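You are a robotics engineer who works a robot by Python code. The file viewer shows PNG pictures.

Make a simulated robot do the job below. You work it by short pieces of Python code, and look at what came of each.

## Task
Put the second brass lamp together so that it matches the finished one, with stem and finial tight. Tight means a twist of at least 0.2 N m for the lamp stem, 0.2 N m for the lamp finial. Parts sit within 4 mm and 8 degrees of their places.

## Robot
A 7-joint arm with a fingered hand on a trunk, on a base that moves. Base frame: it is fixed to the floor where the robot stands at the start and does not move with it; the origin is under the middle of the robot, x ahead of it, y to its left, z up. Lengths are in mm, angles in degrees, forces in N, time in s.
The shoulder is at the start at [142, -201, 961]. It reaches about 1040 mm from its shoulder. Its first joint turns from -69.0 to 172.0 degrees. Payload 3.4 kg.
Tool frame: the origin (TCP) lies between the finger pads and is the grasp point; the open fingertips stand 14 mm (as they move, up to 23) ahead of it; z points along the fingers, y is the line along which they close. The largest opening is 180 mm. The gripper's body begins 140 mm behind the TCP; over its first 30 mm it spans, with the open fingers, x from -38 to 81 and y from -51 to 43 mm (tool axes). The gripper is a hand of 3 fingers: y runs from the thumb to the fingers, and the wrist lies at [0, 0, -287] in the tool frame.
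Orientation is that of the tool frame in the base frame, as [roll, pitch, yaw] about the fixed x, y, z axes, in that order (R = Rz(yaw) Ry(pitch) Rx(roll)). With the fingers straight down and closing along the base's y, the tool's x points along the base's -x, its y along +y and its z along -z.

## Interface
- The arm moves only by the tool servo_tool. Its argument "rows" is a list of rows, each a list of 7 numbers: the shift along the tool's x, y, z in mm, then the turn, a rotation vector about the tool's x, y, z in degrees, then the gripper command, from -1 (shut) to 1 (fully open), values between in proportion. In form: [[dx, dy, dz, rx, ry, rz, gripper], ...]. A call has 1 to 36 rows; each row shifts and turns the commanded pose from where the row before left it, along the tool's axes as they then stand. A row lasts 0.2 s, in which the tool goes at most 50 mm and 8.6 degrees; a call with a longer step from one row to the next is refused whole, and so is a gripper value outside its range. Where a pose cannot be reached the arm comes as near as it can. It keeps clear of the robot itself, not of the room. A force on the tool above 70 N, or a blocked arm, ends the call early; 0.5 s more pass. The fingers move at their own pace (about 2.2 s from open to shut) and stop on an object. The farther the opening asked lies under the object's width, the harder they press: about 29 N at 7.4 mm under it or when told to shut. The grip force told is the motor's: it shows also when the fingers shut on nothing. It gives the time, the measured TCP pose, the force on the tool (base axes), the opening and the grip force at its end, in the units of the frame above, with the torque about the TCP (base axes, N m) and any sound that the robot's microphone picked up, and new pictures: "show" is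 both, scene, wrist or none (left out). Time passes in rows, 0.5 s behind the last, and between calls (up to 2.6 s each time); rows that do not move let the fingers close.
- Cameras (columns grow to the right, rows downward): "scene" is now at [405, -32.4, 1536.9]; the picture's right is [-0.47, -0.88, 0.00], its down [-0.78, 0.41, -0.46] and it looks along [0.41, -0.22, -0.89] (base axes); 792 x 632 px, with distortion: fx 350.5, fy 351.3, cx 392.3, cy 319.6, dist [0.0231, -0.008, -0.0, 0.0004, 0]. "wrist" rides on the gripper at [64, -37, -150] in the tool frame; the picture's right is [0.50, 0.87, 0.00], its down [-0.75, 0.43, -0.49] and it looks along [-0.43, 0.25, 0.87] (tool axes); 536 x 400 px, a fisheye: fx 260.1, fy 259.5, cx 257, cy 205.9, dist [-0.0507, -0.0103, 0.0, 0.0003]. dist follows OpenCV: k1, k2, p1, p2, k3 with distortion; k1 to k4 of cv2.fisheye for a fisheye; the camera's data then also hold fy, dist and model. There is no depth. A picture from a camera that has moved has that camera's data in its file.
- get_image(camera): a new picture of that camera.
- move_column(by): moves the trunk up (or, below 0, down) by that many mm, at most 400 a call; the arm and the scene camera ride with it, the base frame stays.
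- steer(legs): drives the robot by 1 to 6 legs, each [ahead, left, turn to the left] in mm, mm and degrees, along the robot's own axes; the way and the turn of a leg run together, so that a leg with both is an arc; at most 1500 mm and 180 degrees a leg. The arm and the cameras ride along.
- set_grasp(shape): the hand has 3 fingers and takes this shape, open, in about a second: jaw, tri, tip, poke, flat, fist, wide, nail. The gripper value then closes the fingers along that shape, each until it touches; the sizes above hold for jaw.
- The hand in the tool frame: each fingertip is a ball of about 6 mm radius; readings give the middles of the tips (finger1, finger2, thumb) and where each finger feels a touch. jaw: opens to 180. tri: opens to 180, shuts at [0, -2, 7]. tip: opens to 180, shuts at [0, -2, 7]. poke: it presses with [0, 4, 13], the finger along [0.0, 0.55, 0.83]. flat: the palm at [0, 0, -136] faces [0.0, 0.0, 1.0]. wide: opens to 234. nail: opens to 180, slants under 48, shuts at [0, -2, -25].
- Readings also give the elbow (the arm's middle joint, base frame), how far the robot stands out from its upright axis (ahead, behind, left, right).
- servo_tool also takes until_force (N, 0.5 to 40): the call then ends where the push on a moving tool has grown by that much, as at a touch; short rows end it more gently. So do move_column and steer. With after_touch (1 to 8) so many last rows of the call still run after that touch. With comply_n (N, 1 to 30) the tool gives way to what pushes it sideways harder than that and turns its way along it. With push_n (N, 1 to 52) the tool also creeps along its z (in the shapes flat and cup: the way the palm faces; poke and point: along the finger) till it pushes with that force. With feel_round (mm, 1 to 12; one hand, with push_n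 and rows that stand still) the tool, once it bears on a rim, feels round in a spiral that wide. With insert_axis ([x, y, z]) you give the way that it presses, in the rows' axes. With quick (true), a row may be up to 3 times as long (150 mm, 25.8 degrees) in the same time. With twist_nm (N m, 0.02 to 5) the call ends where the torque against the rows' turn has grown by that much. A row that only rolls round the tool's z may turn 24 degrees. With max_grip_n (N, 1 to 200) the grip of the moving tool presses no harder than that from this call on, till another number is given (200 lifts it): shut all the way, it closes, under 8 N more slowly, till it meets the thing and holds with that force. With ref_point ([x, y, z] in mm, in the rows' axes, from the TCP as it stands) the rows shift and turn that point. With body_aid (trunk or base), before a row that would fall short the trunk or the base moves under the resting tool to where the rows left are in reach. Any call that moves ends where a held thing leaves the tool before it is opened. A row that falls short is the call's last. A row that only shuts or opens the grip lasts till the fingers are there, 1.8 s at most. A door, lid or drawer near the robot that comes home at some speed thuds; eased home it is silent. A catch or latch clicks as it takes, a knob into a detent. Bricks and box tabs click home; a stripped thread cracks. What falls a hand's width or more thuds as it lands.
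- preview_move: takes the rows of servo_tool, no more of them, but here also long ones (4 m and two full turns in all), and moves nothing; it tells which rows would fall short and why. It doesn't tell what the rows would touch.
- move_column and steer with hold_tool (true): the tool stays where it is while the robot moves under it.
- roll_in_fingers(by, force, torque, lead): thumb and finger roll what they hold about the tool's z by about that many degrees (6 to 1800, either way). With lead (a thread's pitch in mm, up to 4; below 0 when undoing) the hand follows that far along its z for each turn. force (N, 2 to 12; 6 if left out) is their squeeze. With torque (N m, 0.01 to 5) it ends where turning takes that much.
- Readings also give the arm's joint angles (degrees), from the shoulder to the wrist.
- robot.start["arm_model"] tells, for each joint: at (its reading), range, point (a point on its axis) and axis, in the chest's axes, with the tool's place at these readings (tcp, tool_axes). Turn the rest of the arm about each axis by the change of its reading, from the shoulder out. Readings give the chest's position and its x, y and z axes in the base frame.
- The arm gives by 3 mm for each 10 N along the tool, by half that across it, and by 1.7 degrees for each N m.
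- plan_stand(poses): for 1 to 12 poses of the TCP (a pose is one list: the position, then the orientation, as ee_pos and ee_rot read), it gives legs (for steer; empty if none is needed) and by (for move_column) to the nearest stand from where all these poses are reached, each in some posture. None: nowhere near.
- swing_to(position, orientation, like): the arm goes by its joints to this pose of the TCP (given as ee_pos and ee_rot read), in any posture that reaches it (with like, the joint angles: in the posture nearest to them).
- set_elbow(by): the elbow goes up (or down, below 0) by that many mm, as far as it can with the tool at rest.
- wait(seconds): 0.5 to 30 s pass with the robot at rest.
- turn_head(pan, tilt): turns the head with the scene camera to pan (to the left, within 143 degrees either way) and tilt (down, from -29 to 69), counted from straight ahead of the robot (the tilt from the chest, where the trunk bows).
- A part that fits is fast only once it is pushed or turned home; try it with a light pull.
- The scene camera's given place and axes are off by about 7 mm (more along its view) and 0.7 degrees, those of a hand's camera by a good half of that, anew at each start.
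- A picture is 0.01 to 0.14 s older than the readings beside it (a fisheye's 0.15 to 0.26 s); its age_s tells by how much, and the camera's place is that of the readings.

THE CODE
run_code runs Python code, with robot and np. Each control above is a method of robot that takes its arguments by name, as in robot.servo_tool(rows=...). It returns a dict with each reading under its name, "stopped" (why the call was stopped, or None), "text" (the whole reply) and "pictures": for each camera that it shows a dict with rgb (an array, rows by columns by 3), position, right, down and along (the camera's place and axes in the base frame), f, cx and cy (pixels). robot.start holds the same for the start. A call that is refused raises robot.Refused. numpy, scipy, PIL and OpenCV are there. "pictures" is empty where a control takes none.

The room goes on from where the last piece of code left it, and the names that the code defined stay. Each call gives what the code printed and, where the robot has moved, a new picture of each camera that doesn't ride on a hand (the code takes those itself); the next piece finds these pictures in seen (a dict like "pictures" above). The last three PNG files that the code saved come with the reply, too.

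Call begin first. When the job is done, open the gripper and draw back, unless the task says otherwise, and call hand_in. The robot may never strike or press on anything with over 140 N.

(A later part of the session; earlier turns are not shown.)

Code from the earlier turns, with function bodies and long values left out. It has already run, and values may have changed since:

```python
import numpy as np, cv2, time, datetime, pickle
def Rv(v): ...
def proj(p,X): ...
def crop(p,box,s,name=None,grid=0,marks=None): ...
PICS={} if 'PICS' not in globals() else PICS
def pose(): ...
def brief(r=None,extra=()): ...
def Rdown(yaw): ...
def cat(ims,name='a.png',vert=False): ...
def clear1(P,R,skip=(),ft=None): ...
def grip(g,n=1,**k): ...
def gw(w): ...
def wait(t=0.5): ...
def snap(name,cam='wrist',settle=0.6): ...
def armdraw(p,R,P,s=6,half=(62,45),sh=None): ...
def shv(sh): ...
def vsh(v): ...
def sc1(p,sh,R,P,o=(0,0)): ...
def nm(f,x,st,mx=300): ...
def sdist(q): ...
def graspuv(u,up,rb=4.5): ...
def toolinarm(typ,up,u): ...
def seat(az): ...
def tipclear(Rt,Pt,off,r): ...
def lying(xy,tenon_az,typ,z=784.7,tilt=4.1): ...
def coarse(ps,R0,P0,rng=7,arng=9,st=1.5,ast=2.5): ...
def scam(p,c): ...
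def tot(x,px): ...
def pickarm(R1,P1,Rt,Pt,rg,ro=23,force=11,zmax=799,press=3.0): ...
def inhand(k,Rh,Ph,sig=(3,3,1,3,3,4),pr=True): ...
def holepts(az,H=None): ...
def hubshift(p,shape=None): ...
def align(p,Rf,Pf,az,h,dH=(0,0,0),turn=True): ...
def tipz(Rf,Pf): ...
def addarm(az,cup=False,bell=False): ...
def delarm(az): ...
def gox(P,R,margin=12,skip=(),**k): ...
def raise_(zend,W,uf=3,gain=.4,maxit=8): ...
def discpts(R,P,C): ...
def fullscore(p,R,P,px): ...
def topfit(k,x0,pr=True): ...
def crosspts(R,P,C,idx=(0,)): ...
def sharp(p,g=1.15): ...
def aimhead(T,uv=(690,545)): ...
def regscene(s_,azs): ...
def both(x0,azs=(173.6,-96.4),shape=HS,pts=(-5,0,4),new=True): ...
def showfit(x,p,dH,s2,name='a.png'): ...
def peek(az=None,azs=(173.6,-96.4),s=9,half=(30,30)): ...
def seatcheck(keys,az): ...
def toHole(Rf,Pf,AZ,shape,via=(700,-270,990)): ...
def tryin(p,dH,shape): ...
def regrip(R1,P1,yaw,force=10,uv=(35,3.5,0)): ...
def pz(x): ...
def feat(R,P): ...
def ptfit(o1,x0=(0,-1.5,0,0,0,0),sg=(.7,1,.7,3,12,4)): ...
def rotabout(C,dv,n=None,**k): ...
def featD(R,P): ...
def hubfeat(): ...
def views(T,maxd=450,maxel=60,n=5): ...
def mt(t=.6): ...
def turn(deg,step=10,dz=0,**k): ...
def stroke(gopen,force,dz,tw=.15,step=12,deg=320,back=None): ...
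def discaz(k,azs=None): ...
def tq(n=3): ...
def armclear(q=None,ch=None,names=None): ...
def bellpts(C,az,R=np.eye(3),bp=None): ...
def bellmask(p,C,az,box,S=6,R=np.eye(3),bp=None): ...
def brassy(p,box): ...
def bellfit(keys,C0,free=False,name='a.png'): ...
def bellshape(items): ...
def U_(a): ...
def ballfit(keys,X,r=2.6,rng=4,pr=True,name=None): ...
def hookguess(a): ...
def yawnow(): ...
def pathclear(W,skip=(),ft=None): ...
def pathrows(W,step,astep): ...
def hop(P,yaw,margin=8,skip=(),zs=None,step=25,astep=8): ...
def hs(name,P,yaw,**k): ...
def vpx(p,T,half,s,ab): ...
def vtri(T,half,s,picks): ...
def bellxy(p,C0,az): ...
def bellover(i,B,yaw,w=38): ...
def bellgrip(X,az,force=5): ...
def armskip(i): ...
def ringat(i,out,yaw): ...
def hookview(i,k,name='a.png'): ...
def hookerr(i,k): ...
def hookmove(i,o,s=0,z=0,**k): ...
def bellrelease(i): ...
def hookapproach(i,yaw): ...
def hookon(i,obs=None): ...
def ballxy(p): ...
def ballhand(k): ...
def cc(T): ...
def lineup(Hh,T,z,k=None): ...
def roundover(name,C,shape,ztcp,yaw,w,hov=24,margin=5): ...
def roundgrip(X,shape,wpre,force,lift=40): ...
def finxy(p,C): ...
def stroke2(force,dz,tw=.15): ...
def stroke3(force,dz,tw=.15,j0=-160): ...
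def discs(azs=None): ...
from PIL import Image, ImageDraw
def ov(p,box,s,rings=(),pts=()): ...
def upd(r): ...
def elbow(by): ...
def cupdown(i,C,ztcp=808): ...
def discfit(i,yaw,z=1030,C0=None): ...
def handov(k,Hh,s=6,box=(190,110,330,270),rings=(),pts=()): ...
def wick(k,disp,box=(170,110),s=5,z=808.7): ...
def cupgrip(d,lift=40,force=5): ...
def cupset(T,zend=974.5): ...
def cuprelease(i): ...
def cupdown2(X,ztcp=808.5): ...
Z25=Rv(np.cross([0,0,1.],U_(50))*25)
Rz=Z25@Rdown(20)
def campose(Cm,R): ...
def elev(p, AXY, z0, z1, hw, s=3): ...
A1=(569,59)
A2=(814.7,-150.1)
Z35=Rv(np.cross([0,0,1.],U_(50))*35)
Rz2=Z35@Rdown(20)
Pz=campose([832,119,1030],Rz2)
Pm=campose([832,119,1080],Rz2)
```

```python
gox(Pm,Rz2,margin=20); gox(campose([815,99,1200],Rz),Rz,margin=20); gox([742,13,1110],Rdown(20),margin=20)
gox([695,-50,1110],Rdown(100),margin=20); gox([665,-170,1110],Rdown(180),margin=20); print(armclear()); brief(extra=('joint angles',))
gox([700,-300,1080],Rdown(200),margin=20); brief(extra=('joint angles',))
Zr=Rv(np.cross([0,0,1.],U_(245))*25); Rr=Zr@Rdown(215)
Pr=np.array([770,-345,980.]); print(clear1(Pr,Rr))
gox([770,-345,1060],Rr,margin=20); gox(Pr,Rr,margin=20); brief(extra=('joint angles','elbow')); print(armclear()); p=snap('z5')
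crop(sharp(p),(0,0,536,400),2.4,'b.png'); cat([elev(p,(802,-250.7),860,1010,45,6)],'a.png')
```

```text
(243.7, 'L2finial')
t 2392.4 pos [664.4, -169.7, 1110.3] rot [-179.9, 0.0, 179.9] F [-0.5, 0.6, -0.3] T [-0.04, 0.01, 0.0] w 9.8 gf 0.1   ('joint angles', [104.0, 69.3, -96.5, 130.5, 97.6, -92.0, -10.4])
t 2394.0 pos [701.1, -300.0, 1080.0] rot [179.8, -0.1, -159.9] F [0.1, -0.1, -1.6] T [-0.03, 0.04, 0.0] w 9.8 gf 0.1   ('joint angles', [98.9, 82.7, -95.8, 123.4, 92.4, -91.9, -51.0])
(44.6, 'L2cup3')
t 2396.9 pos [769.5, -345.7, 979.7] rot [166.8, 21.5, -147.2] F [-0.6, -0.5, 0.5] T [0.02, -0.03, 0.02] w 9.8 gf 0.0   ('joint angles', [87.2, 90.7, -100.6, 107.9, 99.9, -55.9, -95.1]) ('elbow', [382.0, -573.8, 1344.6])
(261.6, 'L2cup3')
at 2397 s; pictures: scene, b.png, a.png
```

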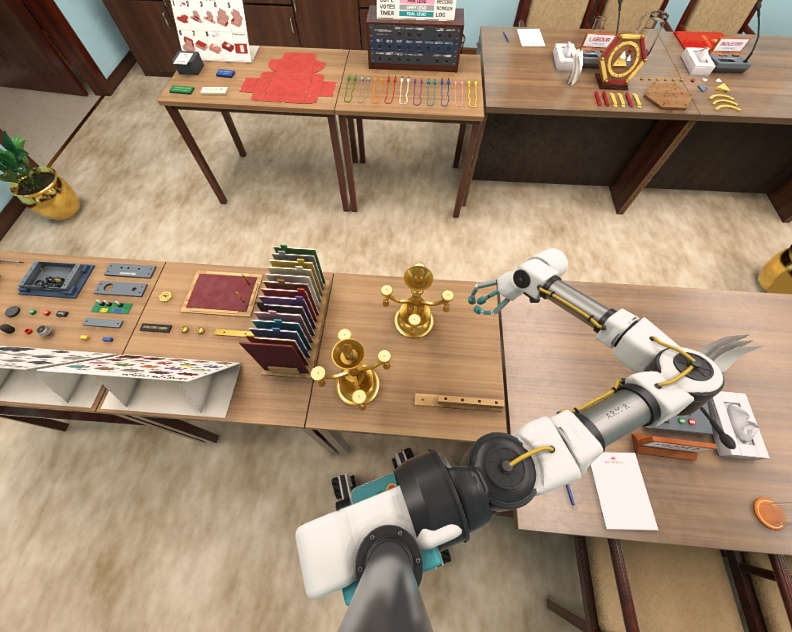

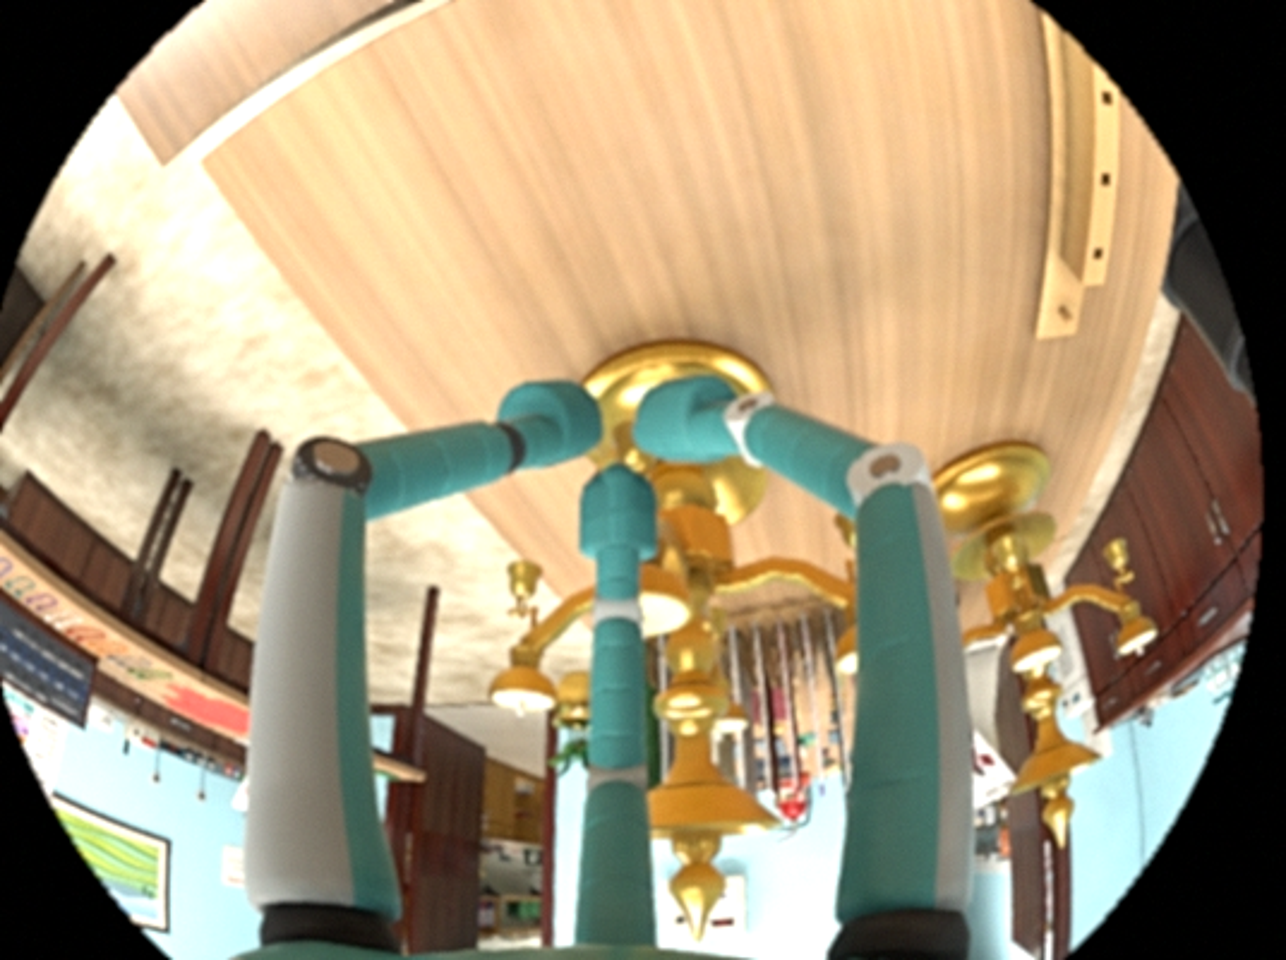

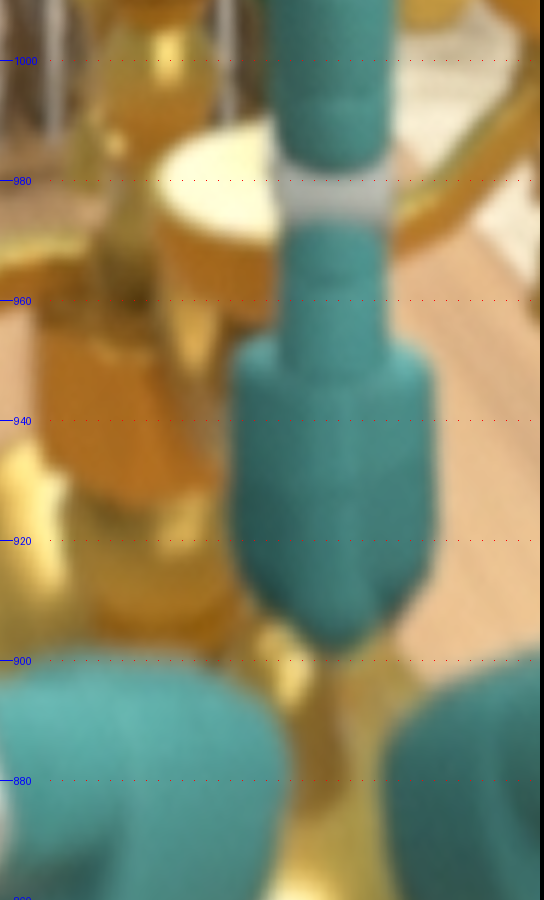

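```python
gox([822,-368,975],Rr,margin=20); grip(gw(70),3); P,R=pose(); print(clear1(P,R)); p=snap('z6')
crop(sharp(p),(0,0,536,400),2.4,'b.png'); cat([elev(p,(802,-250.7),860,1010,45,6)],'a.png')
```

```text
(49.4, 'L2cup3')
at 2401 s; pictures: scene, b.png, a.png
```

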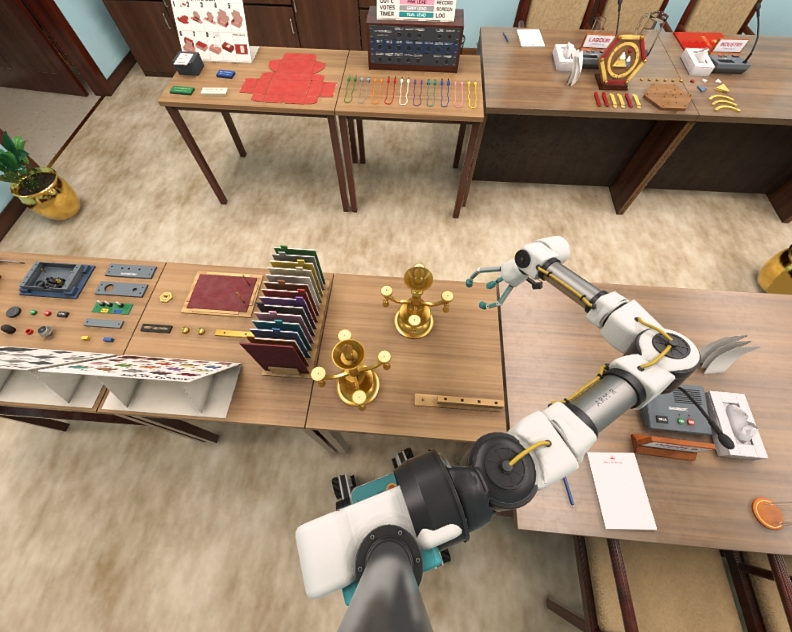

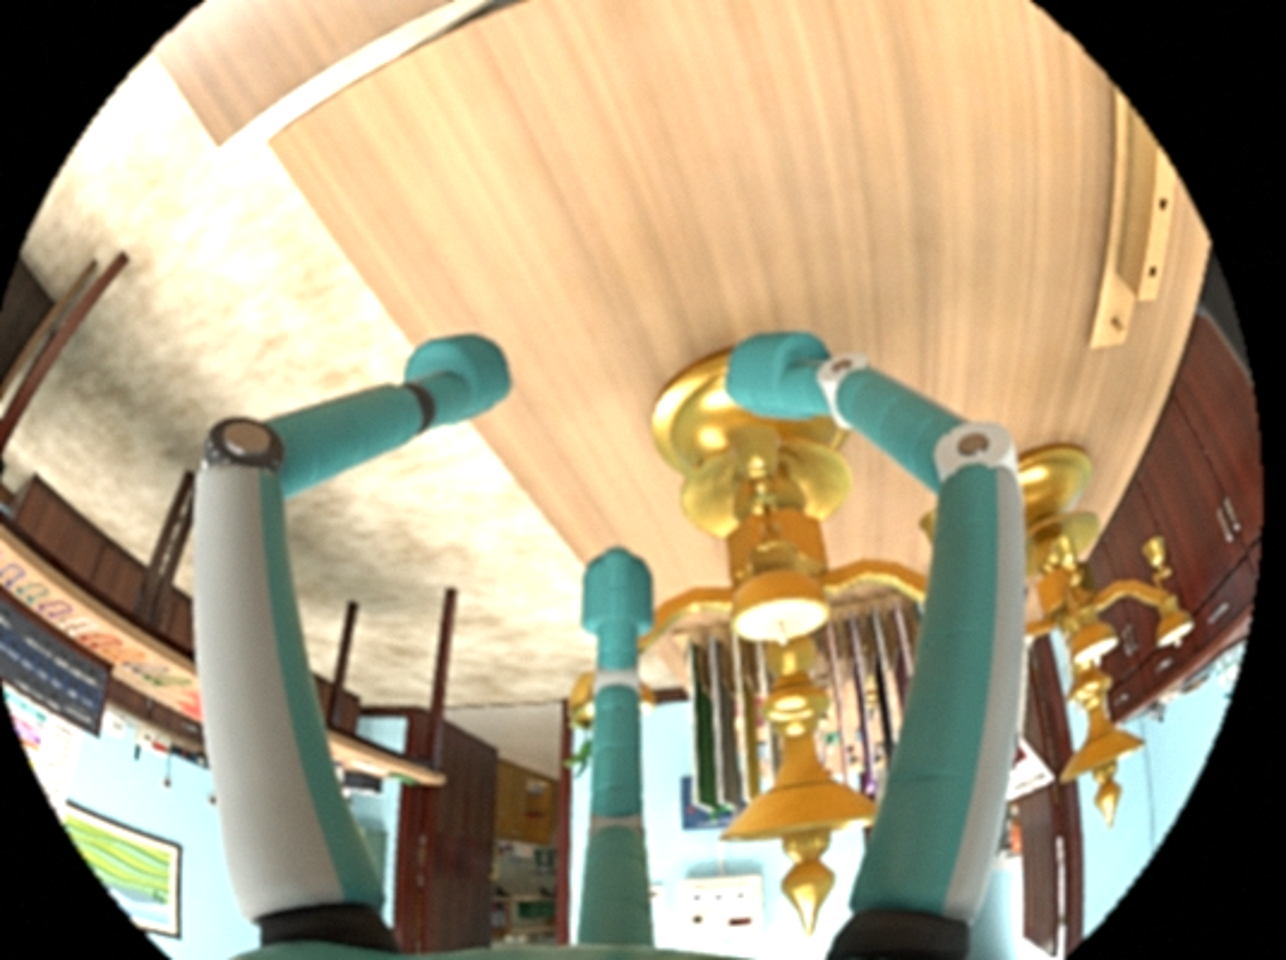

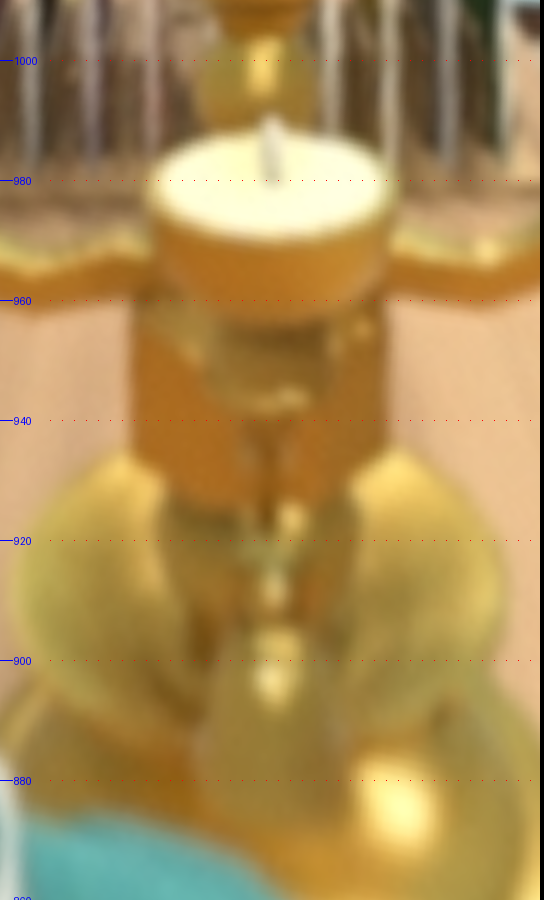

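```python
P,R=pose(); gox([800,-400,1080],R,margin=20); gox([740,-420,1130],Rdown(205),margin=20)
grip(1,4,max_grip_n=200); P,R=pose(); print(clear1(P,R),armclear()); brief(extra=('touch','joint angles'))
wait(2)
p=snap('zs',cam='scene')
cat([crop(p,(290,230,520,440),5)],'a.png')
```

```text
(135.7, 'L2cup3') (334.5, 'L2finial')
t 2405.6 pos [739.8, -419.8, 1131.4] rot [180.0, 0.0, -154.7] F [0.0, 0.2, 0.6] T [-0.03, 0.0, 0.02] w 179.8 gf 0.1   ('touch', None) ('joint angles', [97.1, 87.1, -85.6, 108.4, 93.5, -100.6, -75.3])
at 2408 s; pictures: scene, a.png
```

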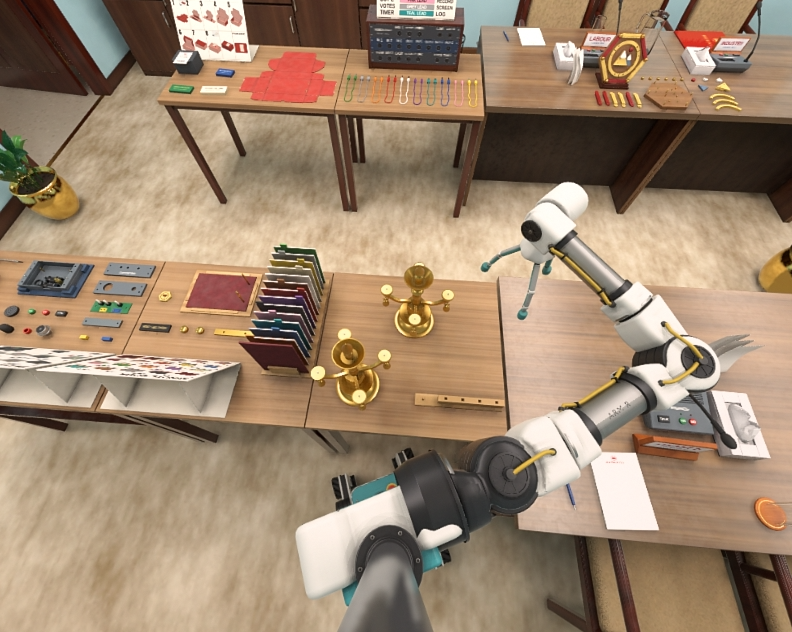

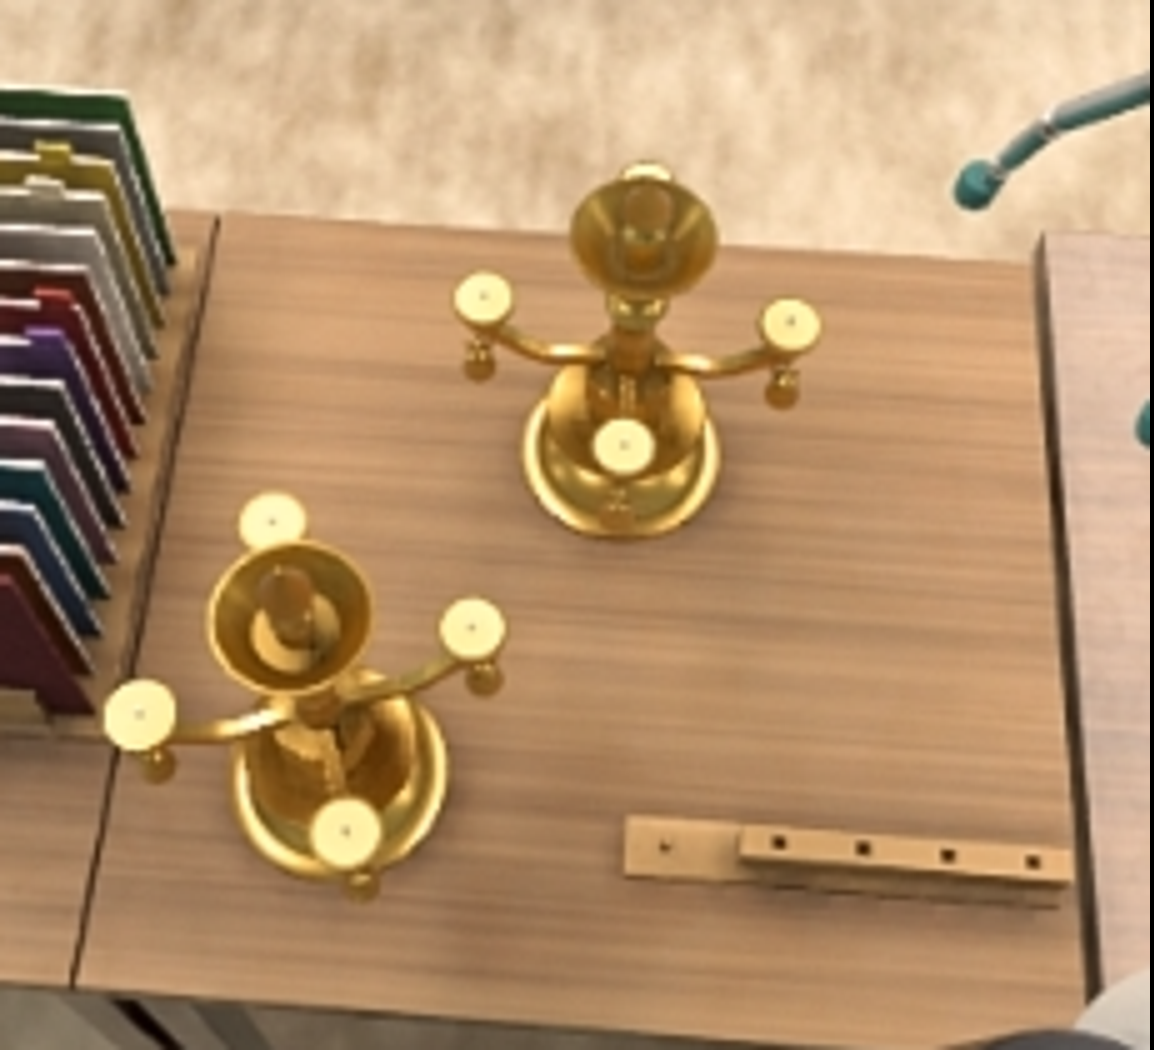

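Request:
hand_in()

```text
Handed in.
```

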